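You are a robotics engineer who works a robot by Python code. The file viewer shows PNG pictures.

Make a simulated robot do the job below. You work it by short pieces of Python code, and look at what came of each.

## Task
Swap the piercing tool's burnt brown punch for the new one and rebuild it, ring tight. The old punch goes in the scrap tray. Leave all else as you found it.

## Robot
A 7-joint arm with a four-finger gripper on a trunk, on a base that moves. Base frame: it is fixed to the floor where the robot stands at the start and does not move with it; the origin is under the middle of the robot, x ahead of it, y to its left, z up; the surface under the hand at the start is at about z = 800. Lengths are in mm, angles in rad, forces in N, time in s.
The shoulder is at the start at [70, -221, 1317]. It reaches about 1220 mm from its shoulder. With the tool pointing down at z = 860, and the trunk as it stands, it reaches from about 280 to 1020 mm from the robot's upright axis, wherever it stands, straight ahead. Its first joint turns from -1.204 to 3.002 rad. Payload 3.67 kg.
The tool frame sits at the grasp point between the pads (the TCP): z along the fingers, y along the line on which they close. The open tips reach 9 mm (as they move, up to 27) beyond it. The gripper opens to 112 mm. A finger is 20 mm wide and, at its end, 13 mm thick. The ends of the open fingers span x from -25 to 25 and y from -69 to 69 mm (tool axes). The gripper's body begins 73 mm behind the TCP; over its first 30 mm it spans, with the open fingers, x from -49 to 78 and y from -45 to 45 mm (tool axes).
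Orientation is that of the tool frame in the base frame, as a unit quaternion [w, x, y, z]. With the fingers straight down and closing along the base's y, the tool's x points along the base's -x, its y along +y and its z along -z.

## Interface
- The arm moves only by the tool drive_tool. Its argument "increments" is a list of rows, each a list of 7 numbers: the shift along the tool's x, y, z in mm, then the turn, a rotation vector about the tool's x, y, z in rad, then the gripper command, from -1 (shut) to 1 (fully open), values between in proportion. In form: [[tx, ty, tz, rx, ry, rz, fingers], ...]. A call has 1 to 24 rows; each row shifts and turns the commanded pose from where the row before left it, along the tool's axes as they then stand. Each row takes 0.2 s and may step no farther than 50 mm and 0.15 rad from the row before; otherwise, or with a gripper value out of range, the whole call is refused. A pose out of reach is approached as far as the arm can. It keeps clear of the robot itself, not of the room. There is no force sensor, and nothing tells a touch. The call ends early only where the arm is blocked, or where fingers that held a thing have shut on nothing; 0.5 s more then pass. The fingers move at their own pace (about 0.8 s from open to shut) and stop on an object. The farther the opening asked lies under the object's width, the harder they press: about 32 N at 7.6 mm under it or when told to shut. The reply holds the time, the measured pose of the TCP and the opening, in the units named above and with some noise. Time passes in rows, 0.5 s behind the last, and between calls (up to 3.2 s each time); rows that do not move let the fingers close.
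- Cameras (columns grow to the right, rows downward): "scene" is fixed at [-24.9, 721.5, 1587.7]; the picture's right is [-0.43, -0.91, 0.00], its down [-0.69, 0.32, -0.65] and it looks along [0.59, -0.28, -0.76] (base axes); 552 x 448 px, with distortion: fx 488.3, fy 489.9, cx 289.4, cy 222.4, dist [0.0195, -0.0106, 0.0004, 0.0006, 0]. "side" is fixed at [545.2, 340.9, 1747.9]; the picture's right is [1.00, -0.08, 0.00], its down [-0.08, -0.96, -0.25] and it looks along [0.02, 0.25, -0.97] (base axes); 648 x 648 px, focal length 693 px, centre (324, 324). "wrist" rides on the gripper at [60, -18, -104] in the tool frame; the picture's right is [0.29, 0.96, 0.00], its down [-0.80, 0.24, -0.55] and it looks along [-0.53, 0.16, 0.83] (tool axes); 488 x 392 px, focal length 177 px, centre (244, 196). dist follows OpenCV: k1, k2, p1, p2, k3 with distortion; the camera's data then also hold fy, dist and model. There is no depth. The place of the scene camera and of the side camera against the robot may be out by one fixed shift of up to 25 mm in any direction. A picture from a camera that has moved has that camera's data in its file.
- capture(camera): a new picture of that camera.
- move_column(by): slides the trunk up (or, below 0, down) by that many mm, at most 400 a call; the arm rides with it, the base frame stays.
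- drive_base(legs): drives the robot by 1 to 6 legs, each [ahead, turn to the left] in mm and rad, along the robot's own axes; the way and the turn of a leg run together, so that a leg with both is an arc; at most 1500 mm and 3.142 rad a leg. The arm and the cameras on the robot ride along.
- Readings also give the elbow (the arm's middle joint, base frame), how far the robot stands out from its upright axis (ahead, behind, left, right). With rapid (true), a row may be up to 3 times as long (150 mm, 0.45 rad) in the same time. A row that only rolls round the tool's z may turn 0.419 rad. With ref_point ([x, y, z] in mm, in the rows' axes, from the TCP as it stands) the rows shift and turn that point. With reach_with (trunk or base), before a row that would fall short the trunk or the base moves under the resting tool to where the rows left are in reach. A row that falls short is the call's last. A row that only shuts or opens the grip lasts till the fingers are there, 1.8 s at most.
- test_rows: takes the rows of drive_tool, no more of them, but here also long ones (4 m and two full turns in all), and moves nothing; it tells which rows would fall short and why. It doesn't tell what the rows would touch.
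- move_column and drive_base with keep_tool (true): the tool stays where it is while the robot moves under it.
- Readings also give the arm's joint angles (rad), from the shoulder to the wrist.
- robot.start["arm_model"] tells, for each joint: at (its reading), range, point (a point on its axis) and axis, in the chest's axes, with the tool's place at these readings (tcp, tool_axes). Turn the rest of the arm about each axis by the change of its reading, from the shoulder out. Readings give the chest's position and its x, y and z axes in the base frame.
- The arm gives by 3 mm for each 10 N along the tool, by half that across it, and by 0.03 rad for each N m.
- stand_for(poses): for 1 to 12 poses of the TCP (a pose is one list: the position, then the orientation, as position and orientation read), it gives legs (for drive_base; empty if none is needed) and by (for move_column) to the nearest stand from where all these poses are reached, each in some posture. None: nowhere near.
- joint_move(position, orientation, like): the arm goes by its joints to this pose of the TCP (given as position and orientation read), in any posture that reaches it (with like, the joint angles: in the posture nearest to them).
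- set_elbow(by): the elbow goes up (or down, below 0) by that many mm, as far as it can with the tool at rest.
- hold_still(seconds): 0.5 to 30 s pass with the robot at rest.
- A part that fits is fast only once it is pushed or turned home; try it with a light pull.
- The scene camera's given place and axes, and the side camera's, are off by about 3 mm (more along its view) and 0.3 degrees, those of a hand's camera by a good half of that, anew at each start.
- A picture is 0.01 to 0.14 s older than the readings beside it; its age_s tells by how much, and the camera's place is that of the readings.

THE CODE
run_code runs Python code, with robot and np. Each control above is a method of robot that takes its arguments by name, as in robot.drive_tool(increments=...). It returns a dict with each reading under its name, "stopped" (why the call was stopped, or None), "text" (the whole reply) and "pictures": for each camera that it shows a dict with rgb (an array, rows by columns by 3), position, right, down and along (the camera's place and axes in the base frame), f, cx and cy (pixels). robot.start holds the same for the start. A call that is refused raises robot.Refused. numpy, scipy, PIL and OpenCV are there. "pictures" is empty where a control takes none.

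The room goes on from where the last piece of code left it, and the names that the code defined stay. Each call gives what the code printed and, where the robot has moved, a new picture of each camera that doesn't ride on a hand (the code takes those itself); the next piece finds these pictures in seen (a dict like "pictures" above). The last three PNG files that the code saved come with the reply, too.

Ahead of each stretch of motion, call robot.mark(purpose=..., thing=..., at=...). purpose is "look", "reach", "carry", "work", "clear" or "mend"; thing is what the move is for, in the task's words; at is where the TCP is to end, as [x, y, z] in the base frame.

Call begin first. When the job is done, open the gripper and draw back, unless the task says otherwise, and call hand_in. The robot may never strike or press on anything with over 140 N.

Request:
begin()

```text
The code runs in /workdir/runs/start0.
t: 0.0
position: [424.7, 429.1, 1055.3]
orientation: [0.0, 0.0, 1.0, 0.0]
width: 112.0
joint angles: [2.053, -0.41, 1.176, 1.625, -1.084, -1.009, 1.799]
elbow: [486.3, 18.4, 1518.6]
trunk travel left (down, up): [-765.0, 75.0]
robot x, y, heading: [-0.5, -1.2, 0.003]
stands out: [577.0, 280.0, 507.0, 310.0]
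chest position: [-0.0, 0.5, 1315.9]
chest axes: [[1.0, 0.0, -0.0002], [0.0, 1.0, -0.0001], [0.0002, 0.0001, 1.0]]
at 0 s; pictures: scene, side
```

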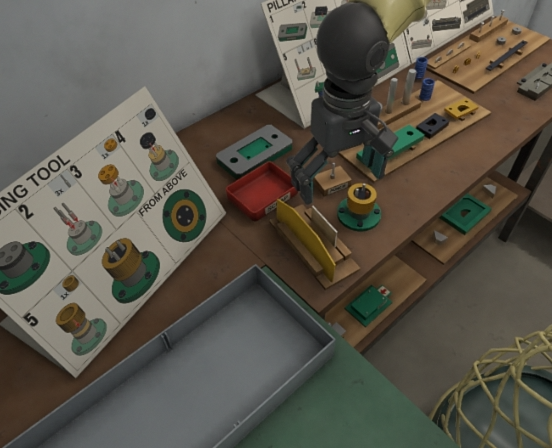

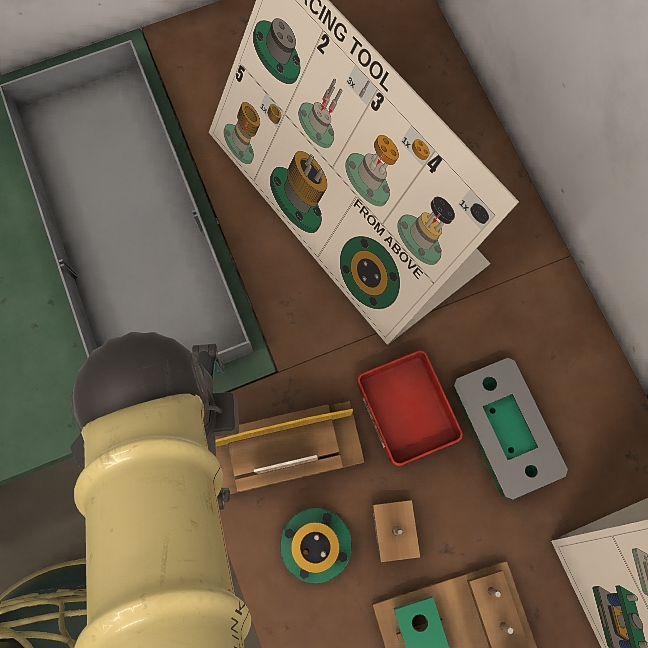

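```python
from PIL import Image
import cv2, json
print({k:v for k,v in robot.start.items() if k not in ('pictures','text')})
P=robot.start['pictures']
for k,v in P.items(): print(k,{a:b for a,b in v.items() if a!='rgb'})
def crop(p,box,s,name):
    im=Image.fromarray(p['rgb'] if isinstance(p,dict) else p).crop(box)
    im=im.resize((int(im.width*s),int(im.height*s)),Image.BICUBIC); im.save(name)
crop(P['side'],(200,0,530,350),3.5,'a.png')
crop(P['scene'],(0,80,240,390),4,'b.png')
w=robot.capture(camera='wrist')
print(w['text'])
Image.fromarray(w['pictures']['wrist']['rgb']).resize((976,784),Image.BICUBIC).save('c.png')
```

```text
{'stopped': None, 't': 0.0, 'position': [424.7, 429.1, 1055.3], 'orientation': [0.0, 0.0, 1.0, 0.0], 'width': 112.0, 'joint angles': [2.053, -0.41, 1.176, 1.625, -1.084, -1.009, 1.799], 'elbow': [486.3, 18.4, 1518.6], 'trunk travel left (down, up)': [-765.0, 75.0], 'robot x, y, heading': [-0.5, -1.2, 0.003], 'stands out': [577.0, 280.0, 507.0, 310.0], 'chest position': [-0.0, 0.5, 1315.9], 'chest axes': [[1.0, 0.0, -0.0002], [0.0, 1.0, -0.0001], [0.0002, 0.0001, 1.0]], 'arm_model': {'at': [2.05181, -0.40998, 1.17688, 1.62438, -1.0835, -1.00897, 1.79996], 'range': [[-1.15192, 2.96706], [-0.40143, 2.56563], [-2.56563, 2.56563], [0.03491, 2.51327], [-2.86234, 2.86234], [-2.00713, 2.00713], [-3.00197, 3.00197]], 'point': [[69.8, -136.3, 0.1], [69.8, -221.6, 0.1], [196.6, -159.4, 66.3], [487.1, 16.6, 202.1], [487.0, 159.5, 134.8], [424.3, 428.5, -39.0], [424.3, 428.5, -94.0]], 'axis': [[0.0, -1.0, -0.0001], [0.4628, 0.0001, -0.8865], [0.813, 0.3986, 0.4245], [-0.563, 0.352, 0.7478], [-0.192, 0.8243, -0.5326], [0.9739, 0.227, 0.0002], [0.0002, 0.0003, -1.0]], 'slides': [False, False, False, False, False, False, False], 'tcp': [424.4, 428.6, -260.5],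 'tool_axes': [[-1.0, 0.0001, -0.0002], [0.0001, 1.0, 0.0003], [0.0002, 0.0003, -1.0]]}}
scene {'position': array([ -24.9,  721.5, 1587.7]), 'right': array([-0.4254, -0.905 ,  0.    ]), 'down': array([-0.6892,  0.324 , -0.6481]), 'along': array([ 0.5865, -0.2757, -0.7616]), 'f': 488.3, 'cx': 289.4, 'cy': 222.4, 'fy': 489.9, 'dist': array([ 0.0195, -0.0106,  0.0004,  0.0006,  0.    ]), 'model': 'radial', 'age_s': 0.093}
wrist {'position': array([ 364.5,  410.9, 1160.6]), 'right': array([-0.2877,  0.9577,  0.0011]), 'down': array([0.7962, 0.2386, 0.5559]), 'along': array([ 0.5322,  0.1608, -0.8313]), 'f': 176.7, 'cx': 244.0, 'cy': 196.0, 'age_s': 0.1}
side {'position': array([ 545.2,  340.9, 1747.9]), 'right': array([ 0.9965, -0.0833,  0.    ]), 'down': array([-0.0805, -0.9639, -0.2537]), 'along': array([ 0.0211,  0.2528, -0.9673]), 'f': 692.7, 'cx': 324.0, 'cy': 324.0, 'age_s': 0.095}
taken
at 0 s; pictures: a.png, b.png, c.png
```

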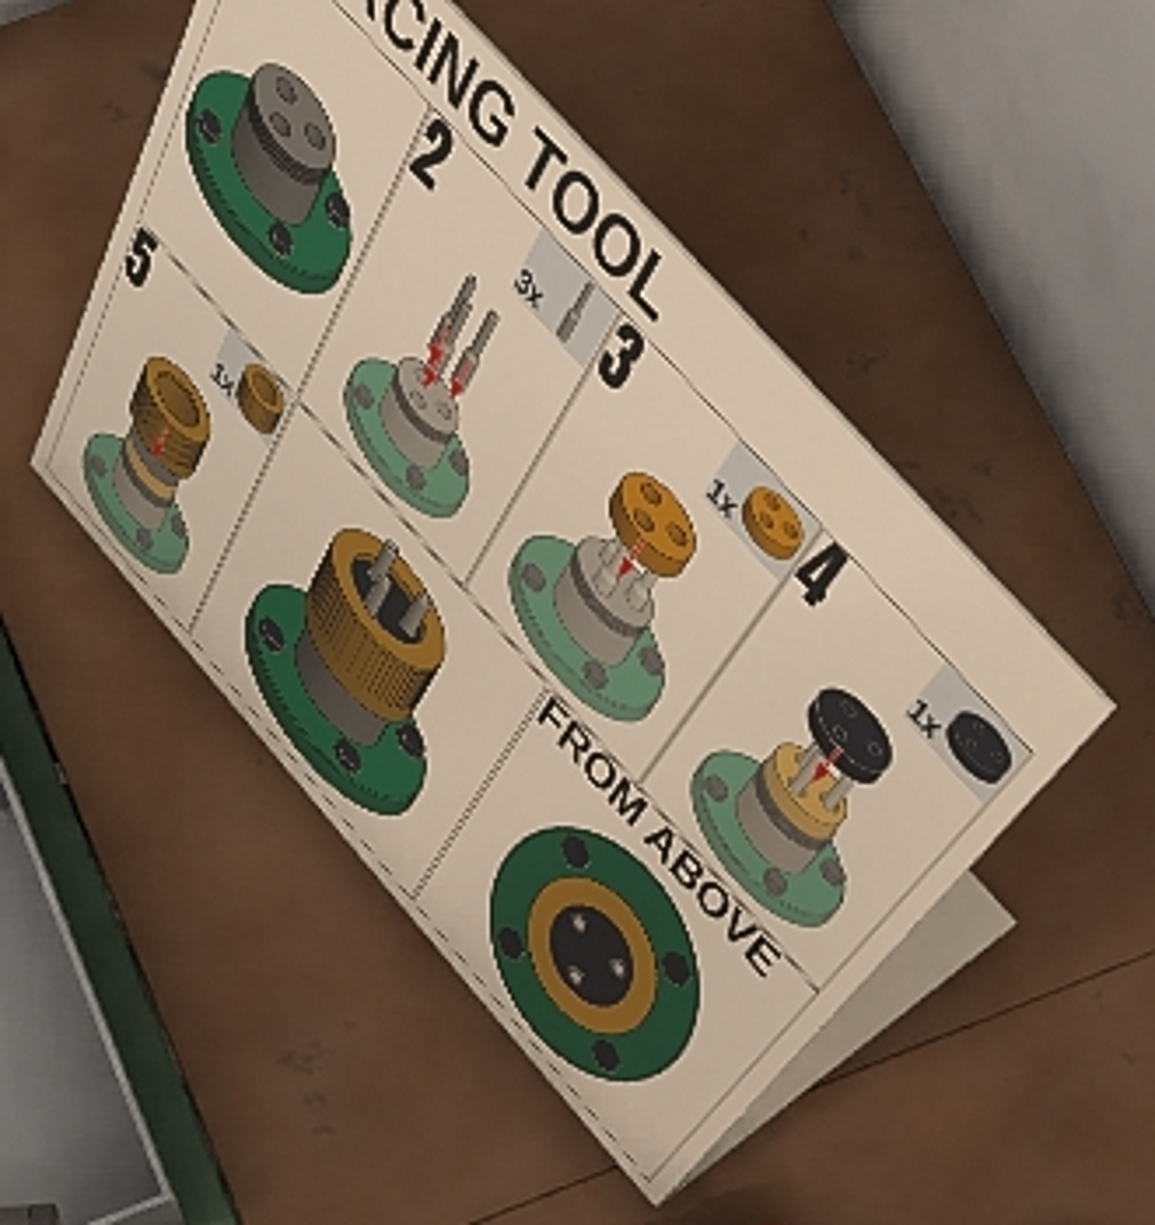

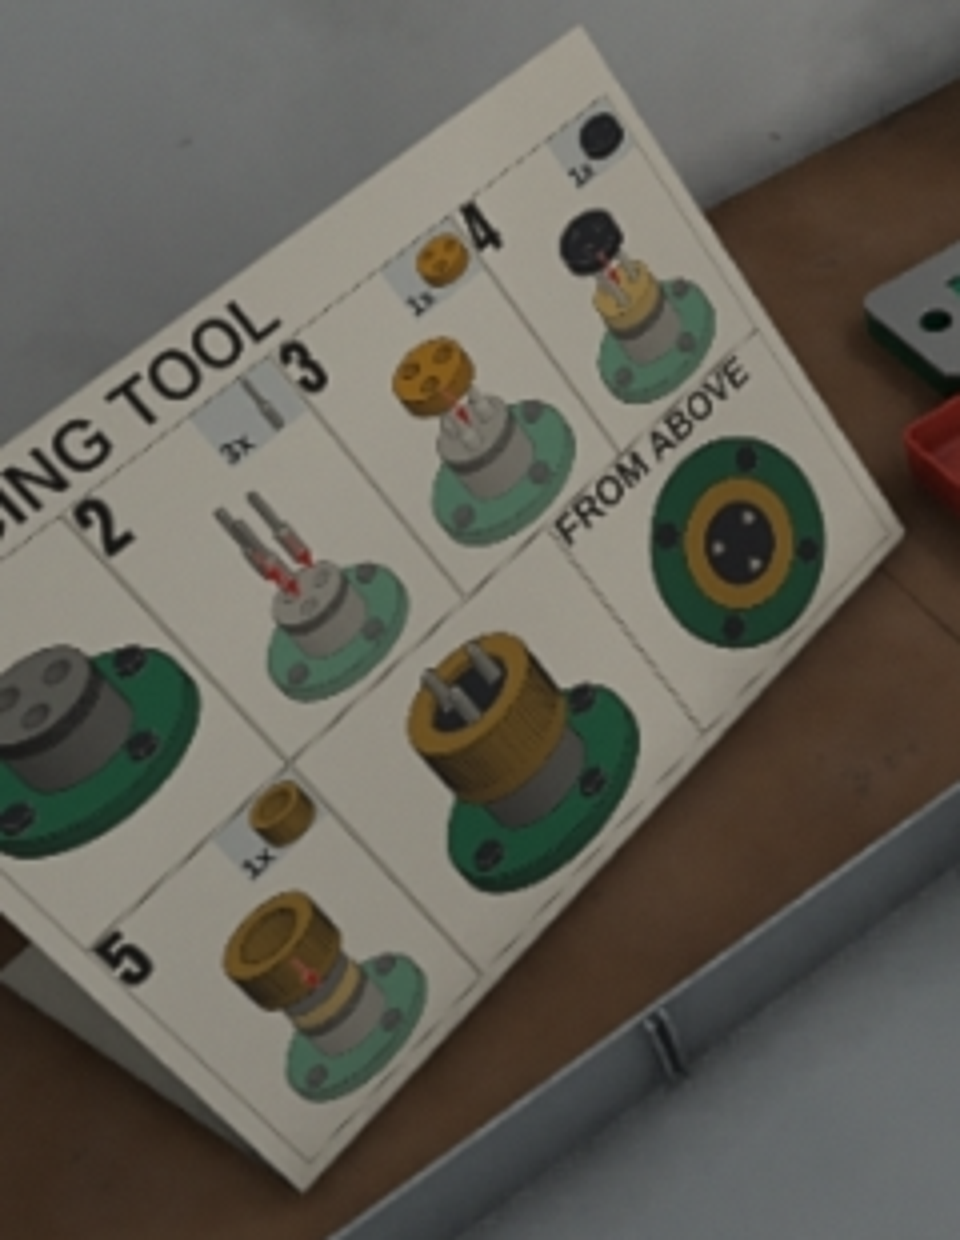

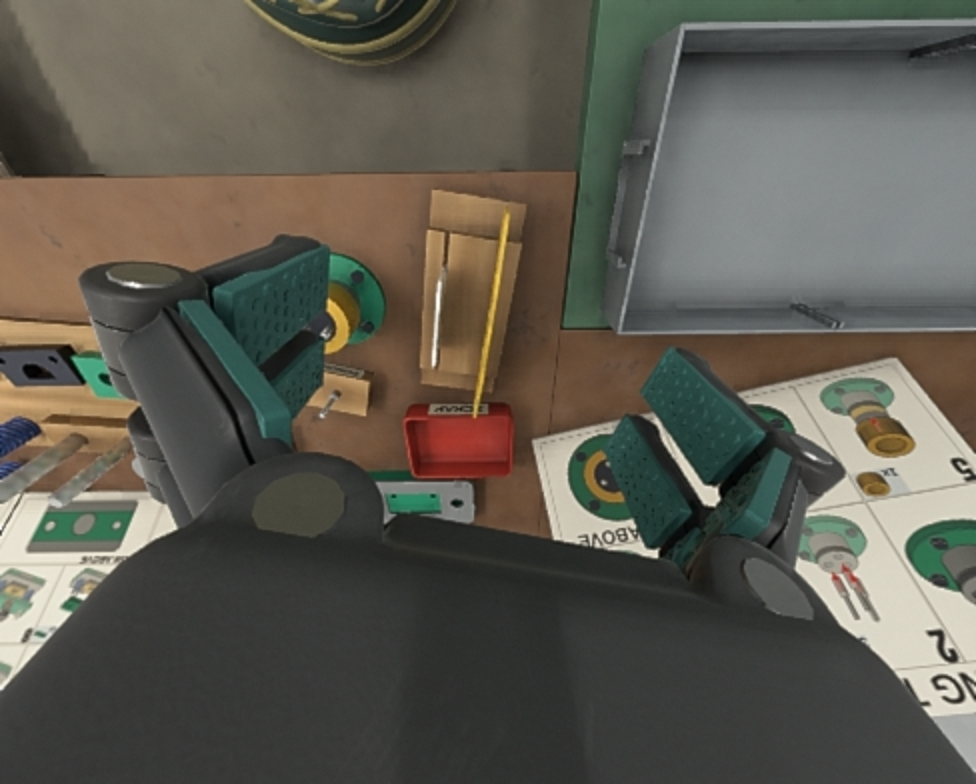

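```python
def cap(cam,n=1):
    ps=[robot.capture(camera=cam)['pictures'][cam] for i in range(n)]
    p=dict(ps[-1]); p['rgb']=np.clip(np.mean([q['rgb'].astype(float) for q in ps],0)+.5,0,255).astype(np.uint8)
    for k in ('position','right','down','along'): p[k]=np.mean([q[k] for q in ps],0)
    return p
S0=cap('side',6); C0=cap('scene',6); W0=cap('wrist',4)
crop(S0,(260,470,440,610),7,'a.png')
crop(C0,(300,140,410,250),10,'b.png')
crop(C0,(200,20,552,330),3.5,'c.png')
print(robot.capture(camera='side').keys())
```

```text
dict_keys(['stopped', 'text', 'taken', 'pictures'])
at 0 s; pictures: a.png, b.png, c.png
```

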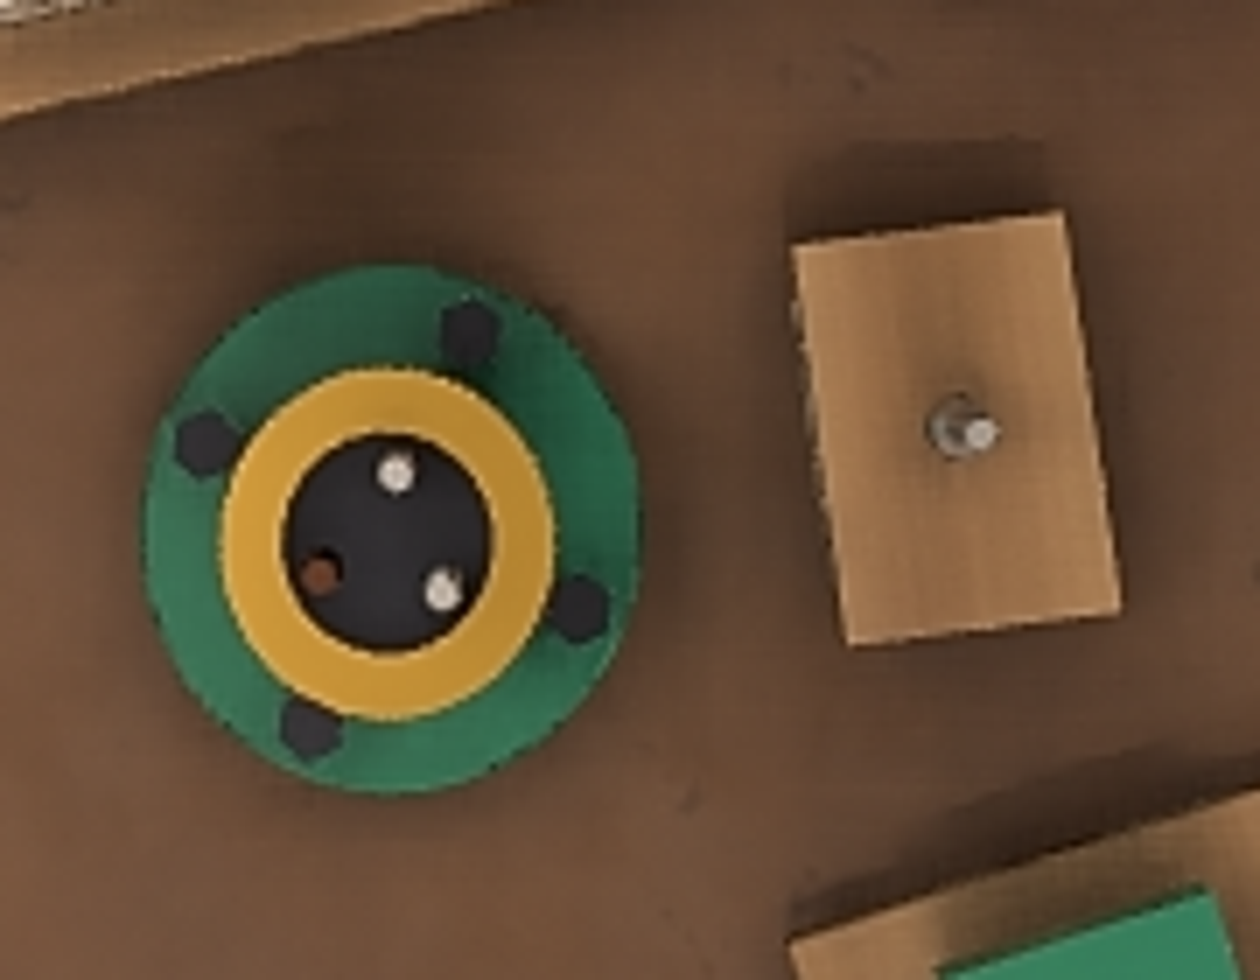

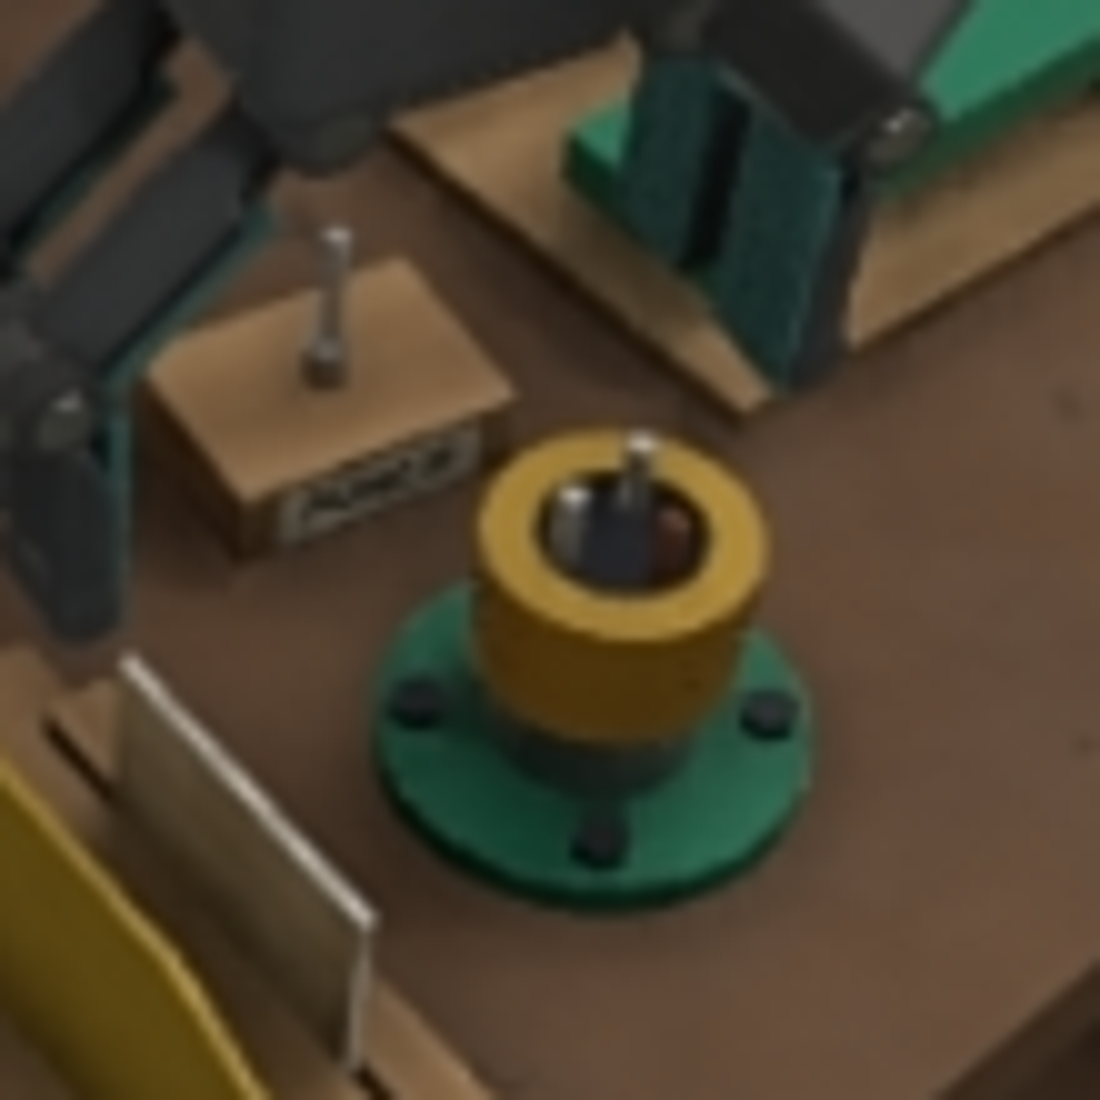

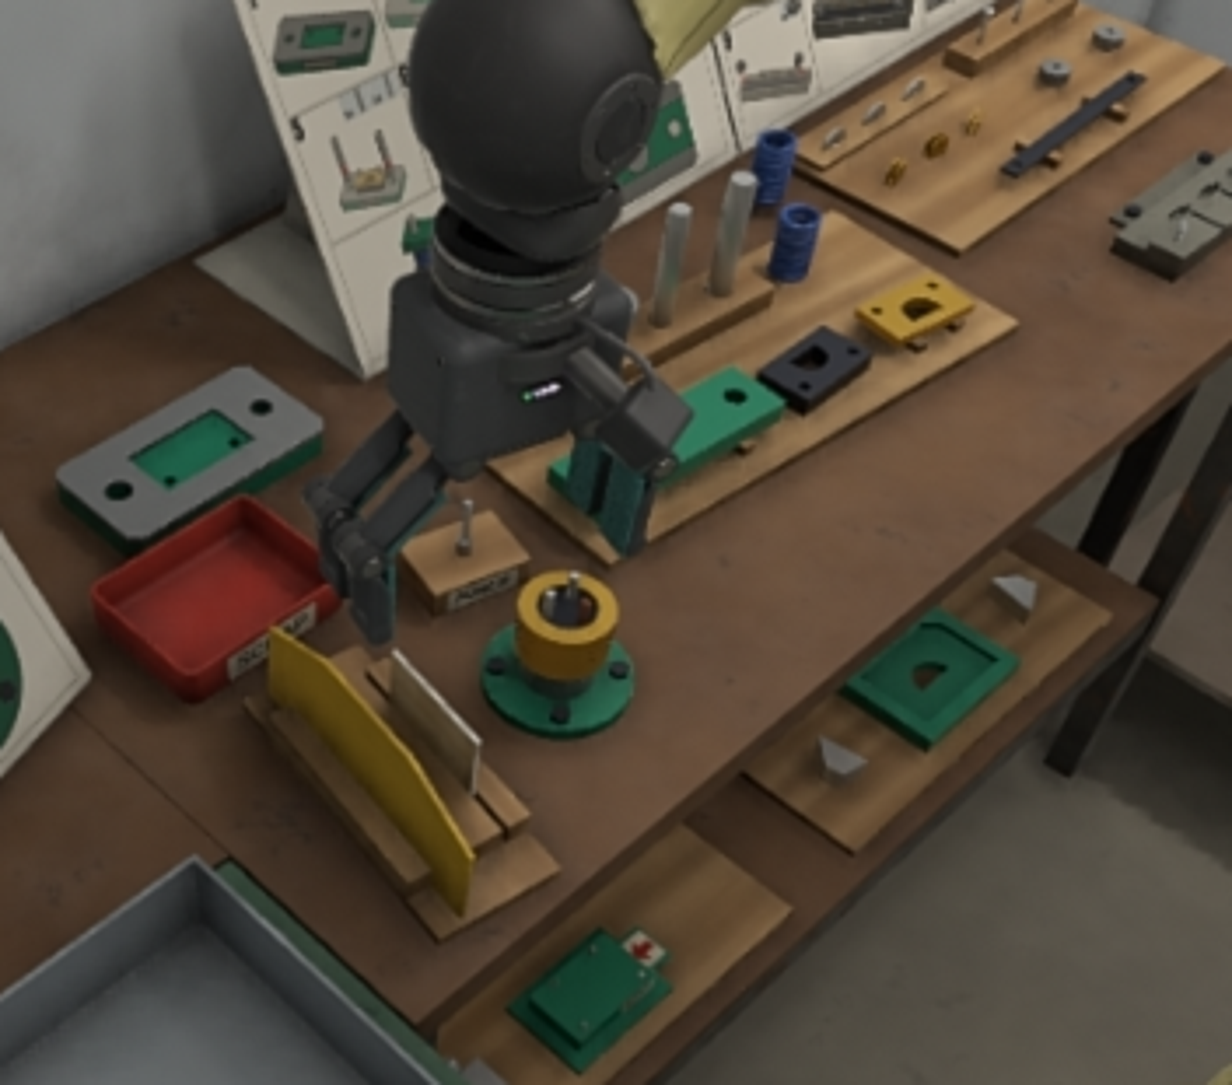

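```python
from scipy.spatial.transform import Rotation as Rot
from scipy.optimize import least_squares
np.set_printoptions(precision=2,suppress=True,linewidth=150)
def axes(p):
    A=np.array([p['right'],p['down'],p['along']],float)
    u,s,vt=np.linalg.svd(A); return u@vt
def proj(p,X):
    X=np.atleast_2d(np.array(X,float)); c=(X-p['position'])@axes(p).T
    x=c[:,0]/c[:,2]; y=c[:,1]/c[:,2]
    if 'dist' in p:
        k1,k2,p1,p2,k3=p['dist']; r2=x*x+y*y; k=1+k1*r2+k2*r2**2+k3*r2**3
        x,y=x*k+2*p1*x*y+p2*(r2+2*x*x), y*k+p1*(r2+2*y*y)+2*p2*x*y
    return np.c_[p['f']*x+p['cx'],p.get('fy',p['f'])*y+p['cy']]
def ray(p,uv):
    u,v=uv
    if 'dist' in p:
        K=np.array([[p['f'],0,p['cx']],[0,p['fy'],p['cy']],[0,0,1]])
        x,y=cv2.undistortPoints(np.array([[[u,v]]],float),K,np.array(p['dist']))[0,0]
    else: x=(u-p['cx'])/p['f']; y=(v-p['cy'])/p['f']
    d=np.array([x,y,1])@axes(p); return d/np.linalg.norm(d)
def onz(p,uv,z):
    d=ray(p,uv); return p['position']+d*(z-p['position'][2])/d[2]
def tri(obs):
    A=np.zeros((3,3));b=np.zeros(3)
    for p,uv in obs:
        d=ray(p,uv);M=np.eye(3)-np.outer(d,d);A+=M;b+=M@p['position']
    X=np.linalg.solve(A,b)
    return X,[proj(p,X)[0]-uv for p,uv in obs]
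s=lambda x,y:(260+x/7,470+y/7); c=lambda x,y:(300+x/10,140+y/10)
pairs={'ringtop':(s(388,543),c(624,535)),'p1':(s(396,473),c(572,494)),'p2':(s(442,592),c(642,443)),'brown':(s(319,577),c(673,522)),
'new':(s(980,434),c(337,237)),'b1':(s(793,246),c(243,503)),'b2':(s(1063,211),c(143,372)),'b3':(s(1121,610),c(402,259)),'b4':(s(848,645),c(516,396)),
'bolt1':(s(470,330),c(416,698)),'bolt2':(s(205,443),c(600,835)),'bolt3':(s(310,729),c(769,710))}
for k,(a,b) in pairs.items(): print(k,*tri([(S0,a),(C0,b)]))
crop(W0,(140,80,300,260),7,'a.png')
crop(S0,(200,330,480,520),5,'b.png')
crop(C0,(215,155,375,305),8,'c.png')
```

```text
ringtop [531.82 294.55 872.  ] [array([ 0.72, -1.33]), array([0.88, 0.07])]
p1 [534.43 306.71 886.68] [array([ 0.81, -1.51]), array([0.99, 0.08])]
p2 [540.62 286.89 886.96] [array([ 0.8, -1.5]), array([0.97, 0.07])]
brown [520.26 291.21 885.13] [array([ 0.97, -1.78]), array([1.17, 0.08])]
new [635.6  303.92 870.09] [array([ 0.68, -1.37]), array([0.84, 0.09])]
b1 [609.39 337.86 827.8 ] [array([ 0.67, -1.33]), array([0.86, 0.1 ])]
b2 [659.07 338.48 823.74] [array([ 0.06, -0.12]), array([0.08, 0.01])]
b3 [661.81 269.69 827.97] [array([ 0.63, -1.3 ]), array([0.78, 0.08])]
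b4 [612.32 268.13 828.24] [array([ 0.77, -1.54]), array([0.96, 0.08])]
bolt1 [549.14 327.97 821.01] [array([ 0.74, -1.4 ]), array([0.94, 0.1 ])]
bolt2 [499.31 312.38 821.93] [array([ 0.88, -1.6 ]), array([1.1 , 0.09])]
bolt3 [514.83 261.64 820.47] [array([ 1.01, -1.86]), array([1.23, 0.07])]
at 0 s; pictures: a.png, b.png, c.png
```

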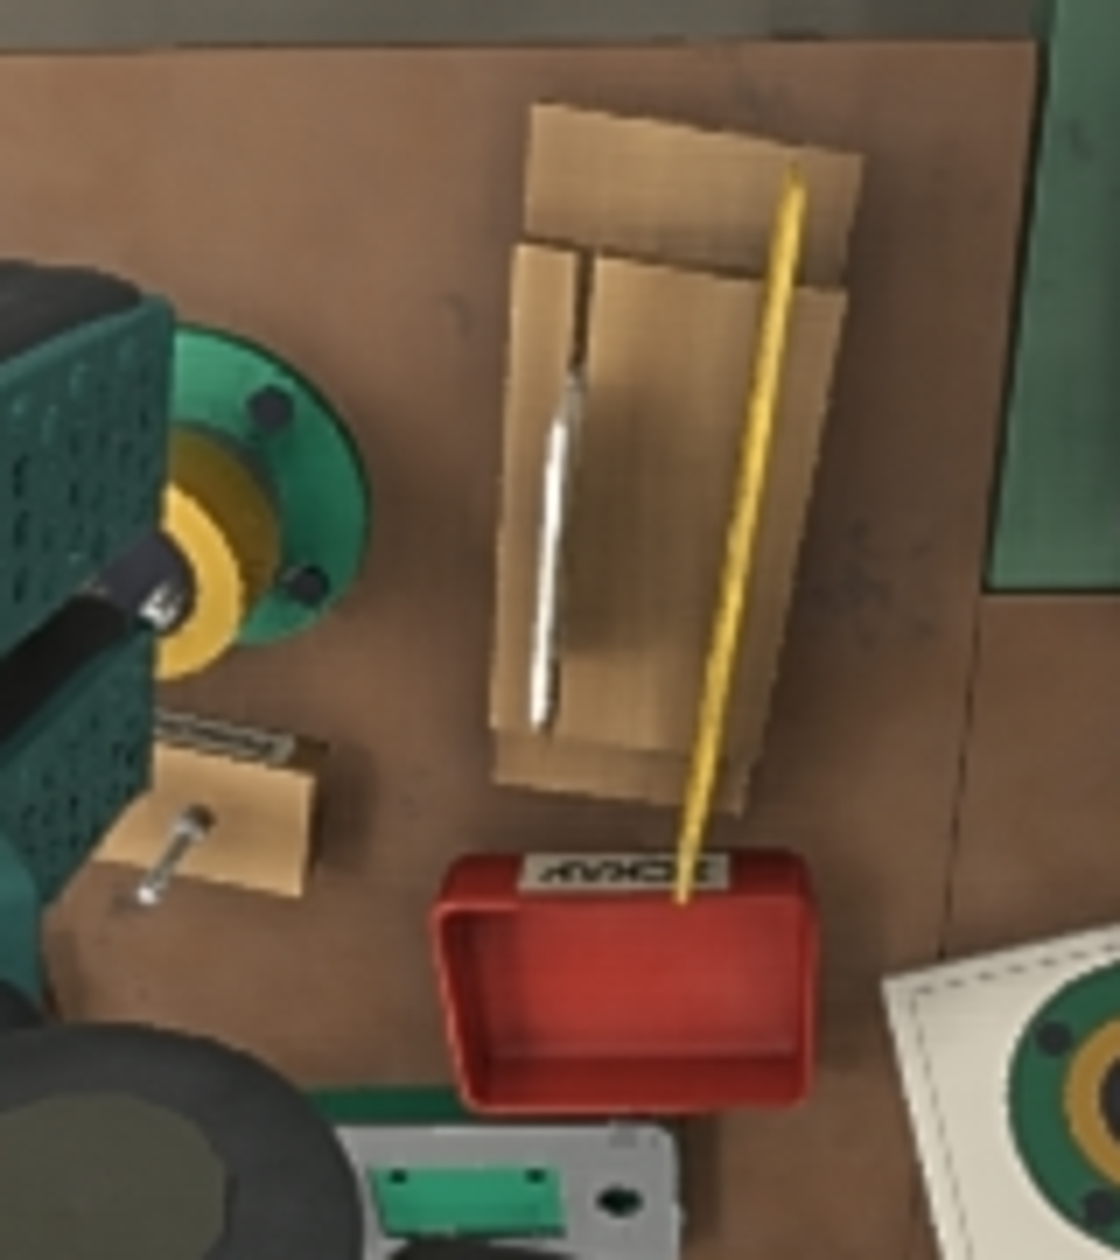

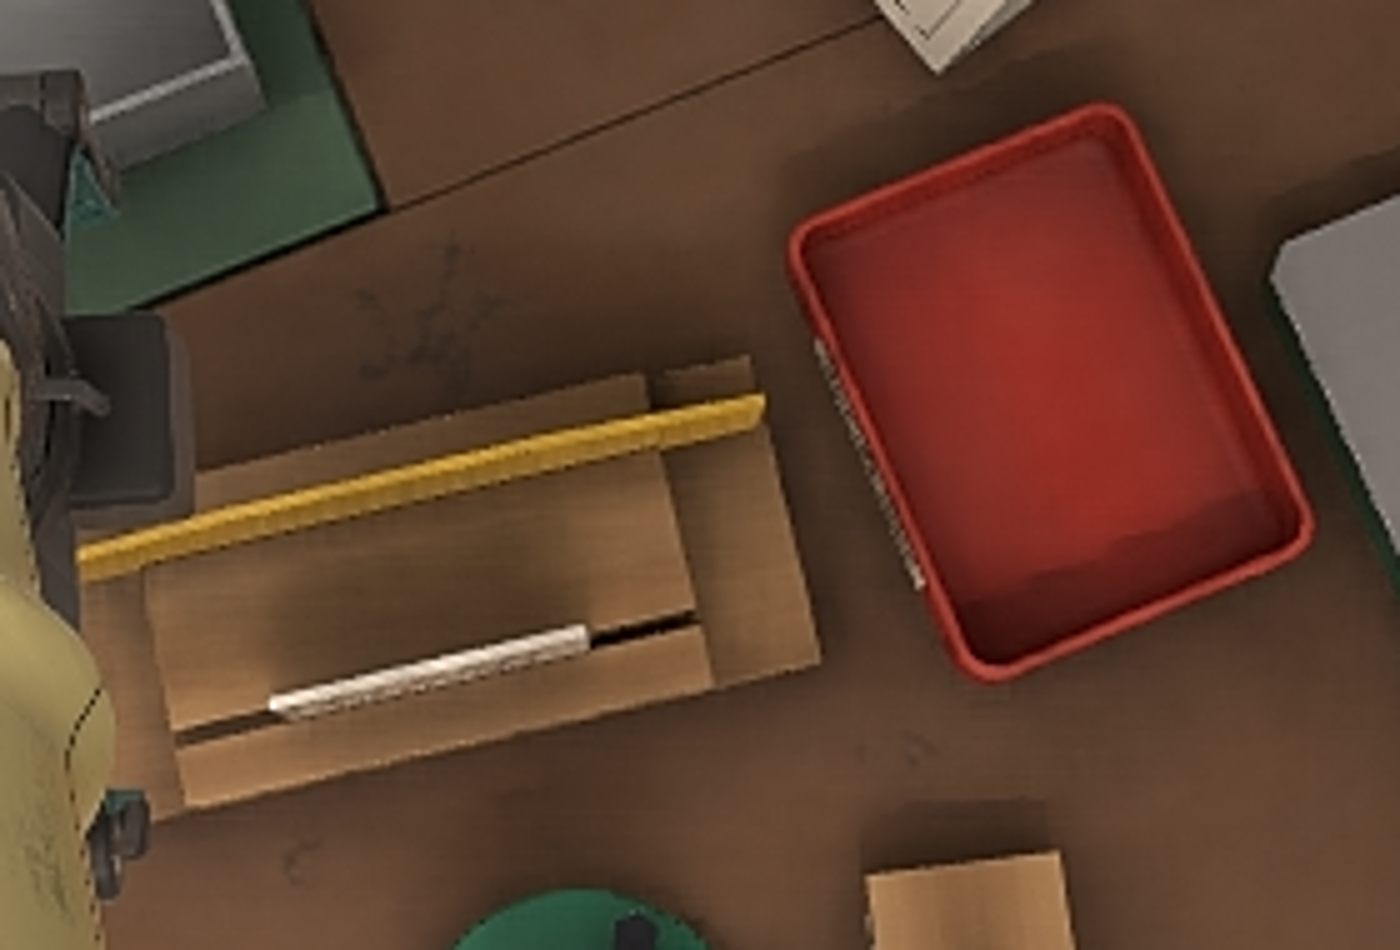

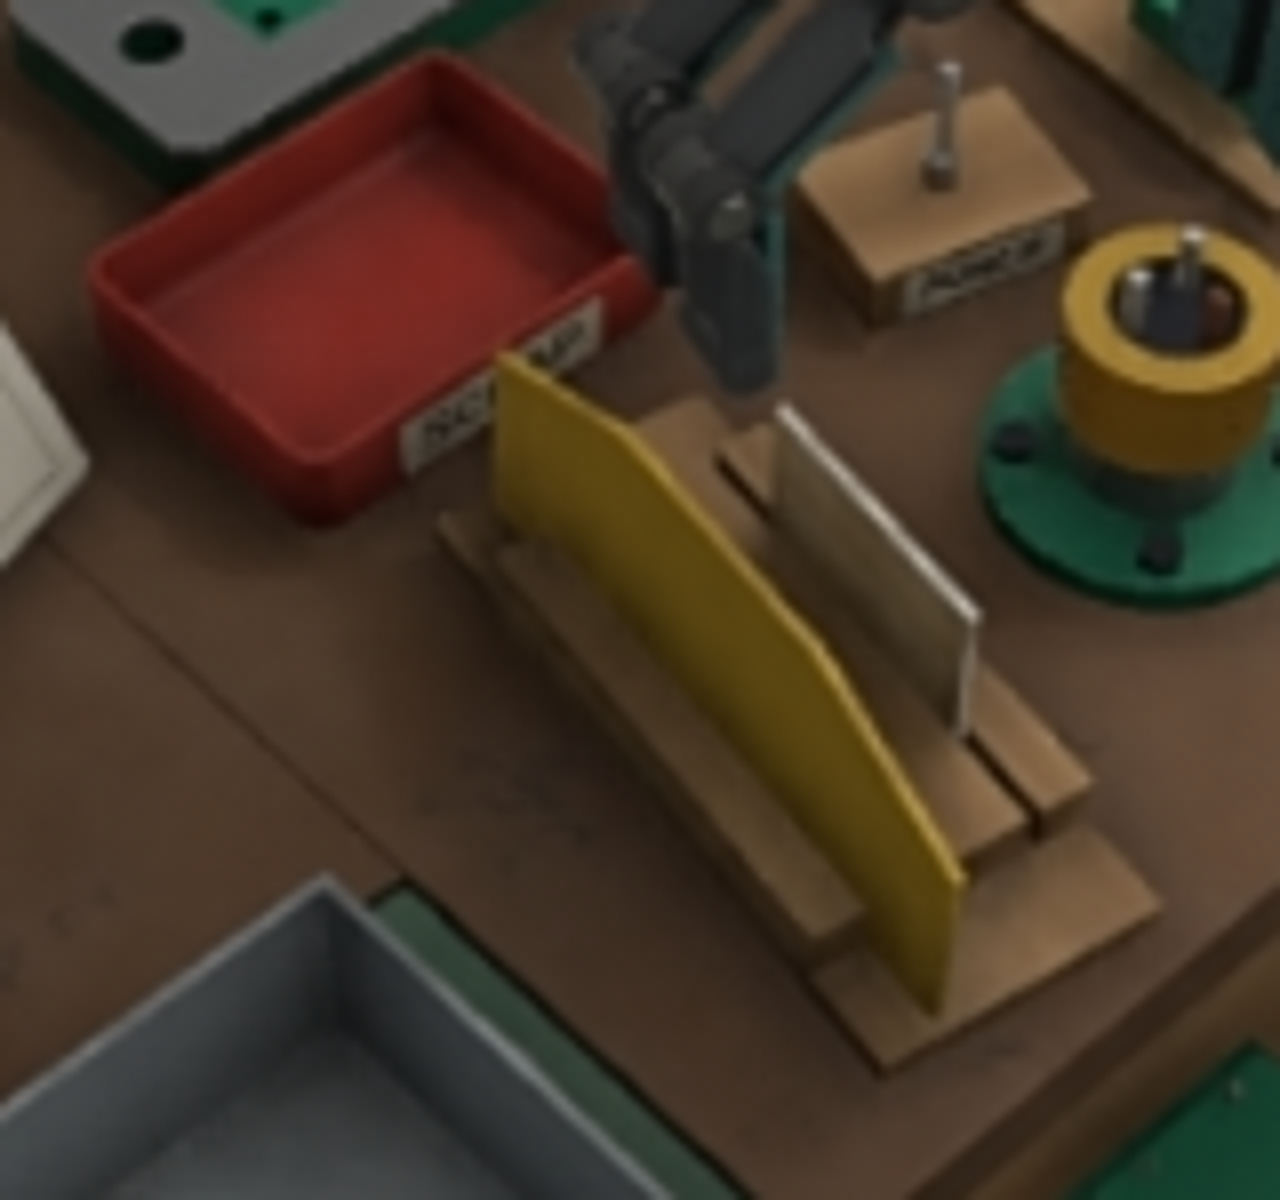

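```python
s2=lambda x,y:(200+x/5,330+y/5); c2=lambda x,y:(215+x/8,155+y/8); w2=lambda x,y:(140+x/7,80+y/7)
T={'bolt1':(s(470,330),c(416,698),w2(305,585)),'bolt2':(s(205,443),c(600,835),w2(269,409)),
'new':(s(980,434),c(337,237),w2(146,894)),'b1':(s(793,246),c(243,503),w2(316,775)),
'white_far':(s2(587,634),c2(783,407),w2(539,724)),'white_near':(s2(271,704),c2(978,617),w2(558,425)),
'yel_far':(s2(765,400),c2(503,354),w2(683,904)),
'green':(s2(381,207),c2(403,890),w2(988,589)),
'rk1':(s2(188,806),c2(1094,778),w2(517,243)),'rk2':(s2(820,662),c2(702,395),w2(494,781)),'rk3':(s2(749,354),c2(438,517),w2(742,815)),
'rk4':(s2(143,570),c2(814,938),w2(848,291))}
for k,(a,b,w_) in T.items():
    X,e=tri([(S0,a),(C0,b)]); print(k,X,e,proj(W0,X)[0]-w_)
XS=np.array([tri([(S0,a),(C0,b)])[0] for a,b,w_ in T.values()]); WS=np.array([t[2] for t in T.values()])
r=least_squares(lambda d:(proj(W0,XS+d)-WS).ravel(),[0,0,0],loss='soft_l1'); print(r.x,r.fun)
```

```text
bolt1 [549.14 327.97 821.01] [array([ 0.74, -1.4 ]), array([0.94, 0.1 ])] [-3.53  2.81]
bolt2 [499.31 312.38 821.93] [array([ 0.88, -1.6 ]), array([1.1 , 0.09])] [-4.34  2.88]
new [635.6  303.92 870.09] [array([ 0.68, -1.37]), array([0.84, 0.09])] [-3.53  2.11]
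b1 [609.39 337.86 827.8 ] [array([ 0.67, -1.33]), array([0.86, 0.1 ])] [-4.08  1.96]
white_far [542.83 401.53 873.84] [array([ 0.64, -1.23]), array([0.85, 0.11])] [-5.27  2.1 ]
white_near [463.52 390.73 874.49] [array([ 0.56, -0.99]), array([0.73, 0.08])] [-5.31  2.99]
yel_far [592.23 455.82 869.87] [array([ 0.38, -0.78]), array([0.54, 0.1 ])] [-4.46  1.39]
green [495.22 526.93 804.97] [array([ 0.6 , -1.18]), array([0.92, 0.16])] [-3.48  1.51]
rk1 [436.92 369.49 831.67] [array([ 0.68, -1.17]), array([0.88, 0.09])] [-5.08  3.11]
rk2 [603.36 392.94 814.47] [array([ 0.5 , -0.99]), array([0.67, 0.1 ])] [-3.59  1.63]
rk3 [591.92 475.46 817.29] [array([ 0.39, -0.79]), array([0.56, 0.1 ])] [-3.68  1.96]
rk4 [430.25 439.03 814.3 ] [array([ 3.55, -6.59]), array([5.1 , 0.54])] [-13.01   2.4 ]
[-7.36  7.5   0.15] [ 0.48  0.64 -0.02  0.31  0.29  0.29 -0.35  0.14 -0.55 -0.14  0.17 -0.01 -0.07 -0.42  1.09 -0.57  0.03  0.04  0.17 -0.11  0.28  0.27 -7.92 -0.4 ]
at 0 s; pictures: none, as the robot has not moved
```

```python
SH=np.array([-7.4,7.5,0.])
def fix(p):
    q=dict(p); q['position']=p['position']+SH; return q
def ortho(p,x0,x1,y0,y1,z,s,grid=50):
    xs=np.arange(x0,x1,1/s)+.5/s; ys=np.arange(y1,y0,-1/s)-.5/s
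    X,Y=np.meshgrid(xs,ys); uv=proj(p,np.c_[X.ravel(),Y.ravel(),np.full(X.size,z)])-.5
    im=cv2.remap(p['rgb'],uv[:,0].reshape(X.shape).astype('f4'),uv[:,1].reshape(X.shape).astype('f4'),cv2.INTER_CUBIC)
    if grid:
        for x in np.arange(np.ceil(x0/grid)*grid,x1,grid):
            cv2.putText(im,'%d'%x,(int((x-x0)*s)+2,12),0,.4,(0,255,255),1)
            for y in np.arange(np.ceil(y0/grid)*grid,y1,grid):
                cv2.drawMarker(im,(int((x-x0)*s),int((y1-y)*s)),(0,255,255),0,7,1)
                cv2.putText(im,'%d'%y,(2,int((y1-y)*s)),0,.4,(0,255,255),1)
    return im
def save(a,n): Image.fromarray(a).save(n)
save(np.hstack([ortho(fix(C0),380,800,-50,550,802,1.6),ortho(fix(S0),380,800,-50,550,802,1.6)]),'a.png')
# sheet
a=lambda x,y:(200+x/3.5,y/3.5)
b=lambda x,y:(x/4,80+y/4)
BL=tri([(S0,a(30,464)),(C0,b(303,1190))])[0];BR=tri([(S0,a(656,1205)),(C0,b(903,528))])[0];TR=tri([(S0,a(1116,707)),(C0,b(580,26))])[0]
print(BL,BR,TR,np.linalg.norm(BR-BL),np.linalg.norm(TR-BR))
def sheet(p,s=4):
    W=np.linalg.norm(BR-BL);H=np.linalg.norm(TR-BR)
    U,V=np.meshgrid(np.arange(0,1,1/(W*s)),np.arange(1,0,-1/(H*s)))
    X=BL+U.reshape(-1,1)*(BR-BL)+V.reshape(-1,1)*(TR-BR); uv=proj(p,X)-.5
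    return cv2.remap(p['rgb'],uv[:,0].reshape(U.shape).astype('f4'),uv[:,1].reshape(U.shape).astype('f4'),cv2.INTER_LANCZOS4)
save(sheet(S0),'b.png'); save(np.clip(sheet(C0)*1.5,0,255).astype('u1'),'c.png')
```

```text
[418.12 896.86 814.78] [651.38 550.08 815.93] [ 777.    634.09 1070.53] 417.93080373245675 296.080548150514
at 0 s; pictures: a.png, b.png, c.png
```

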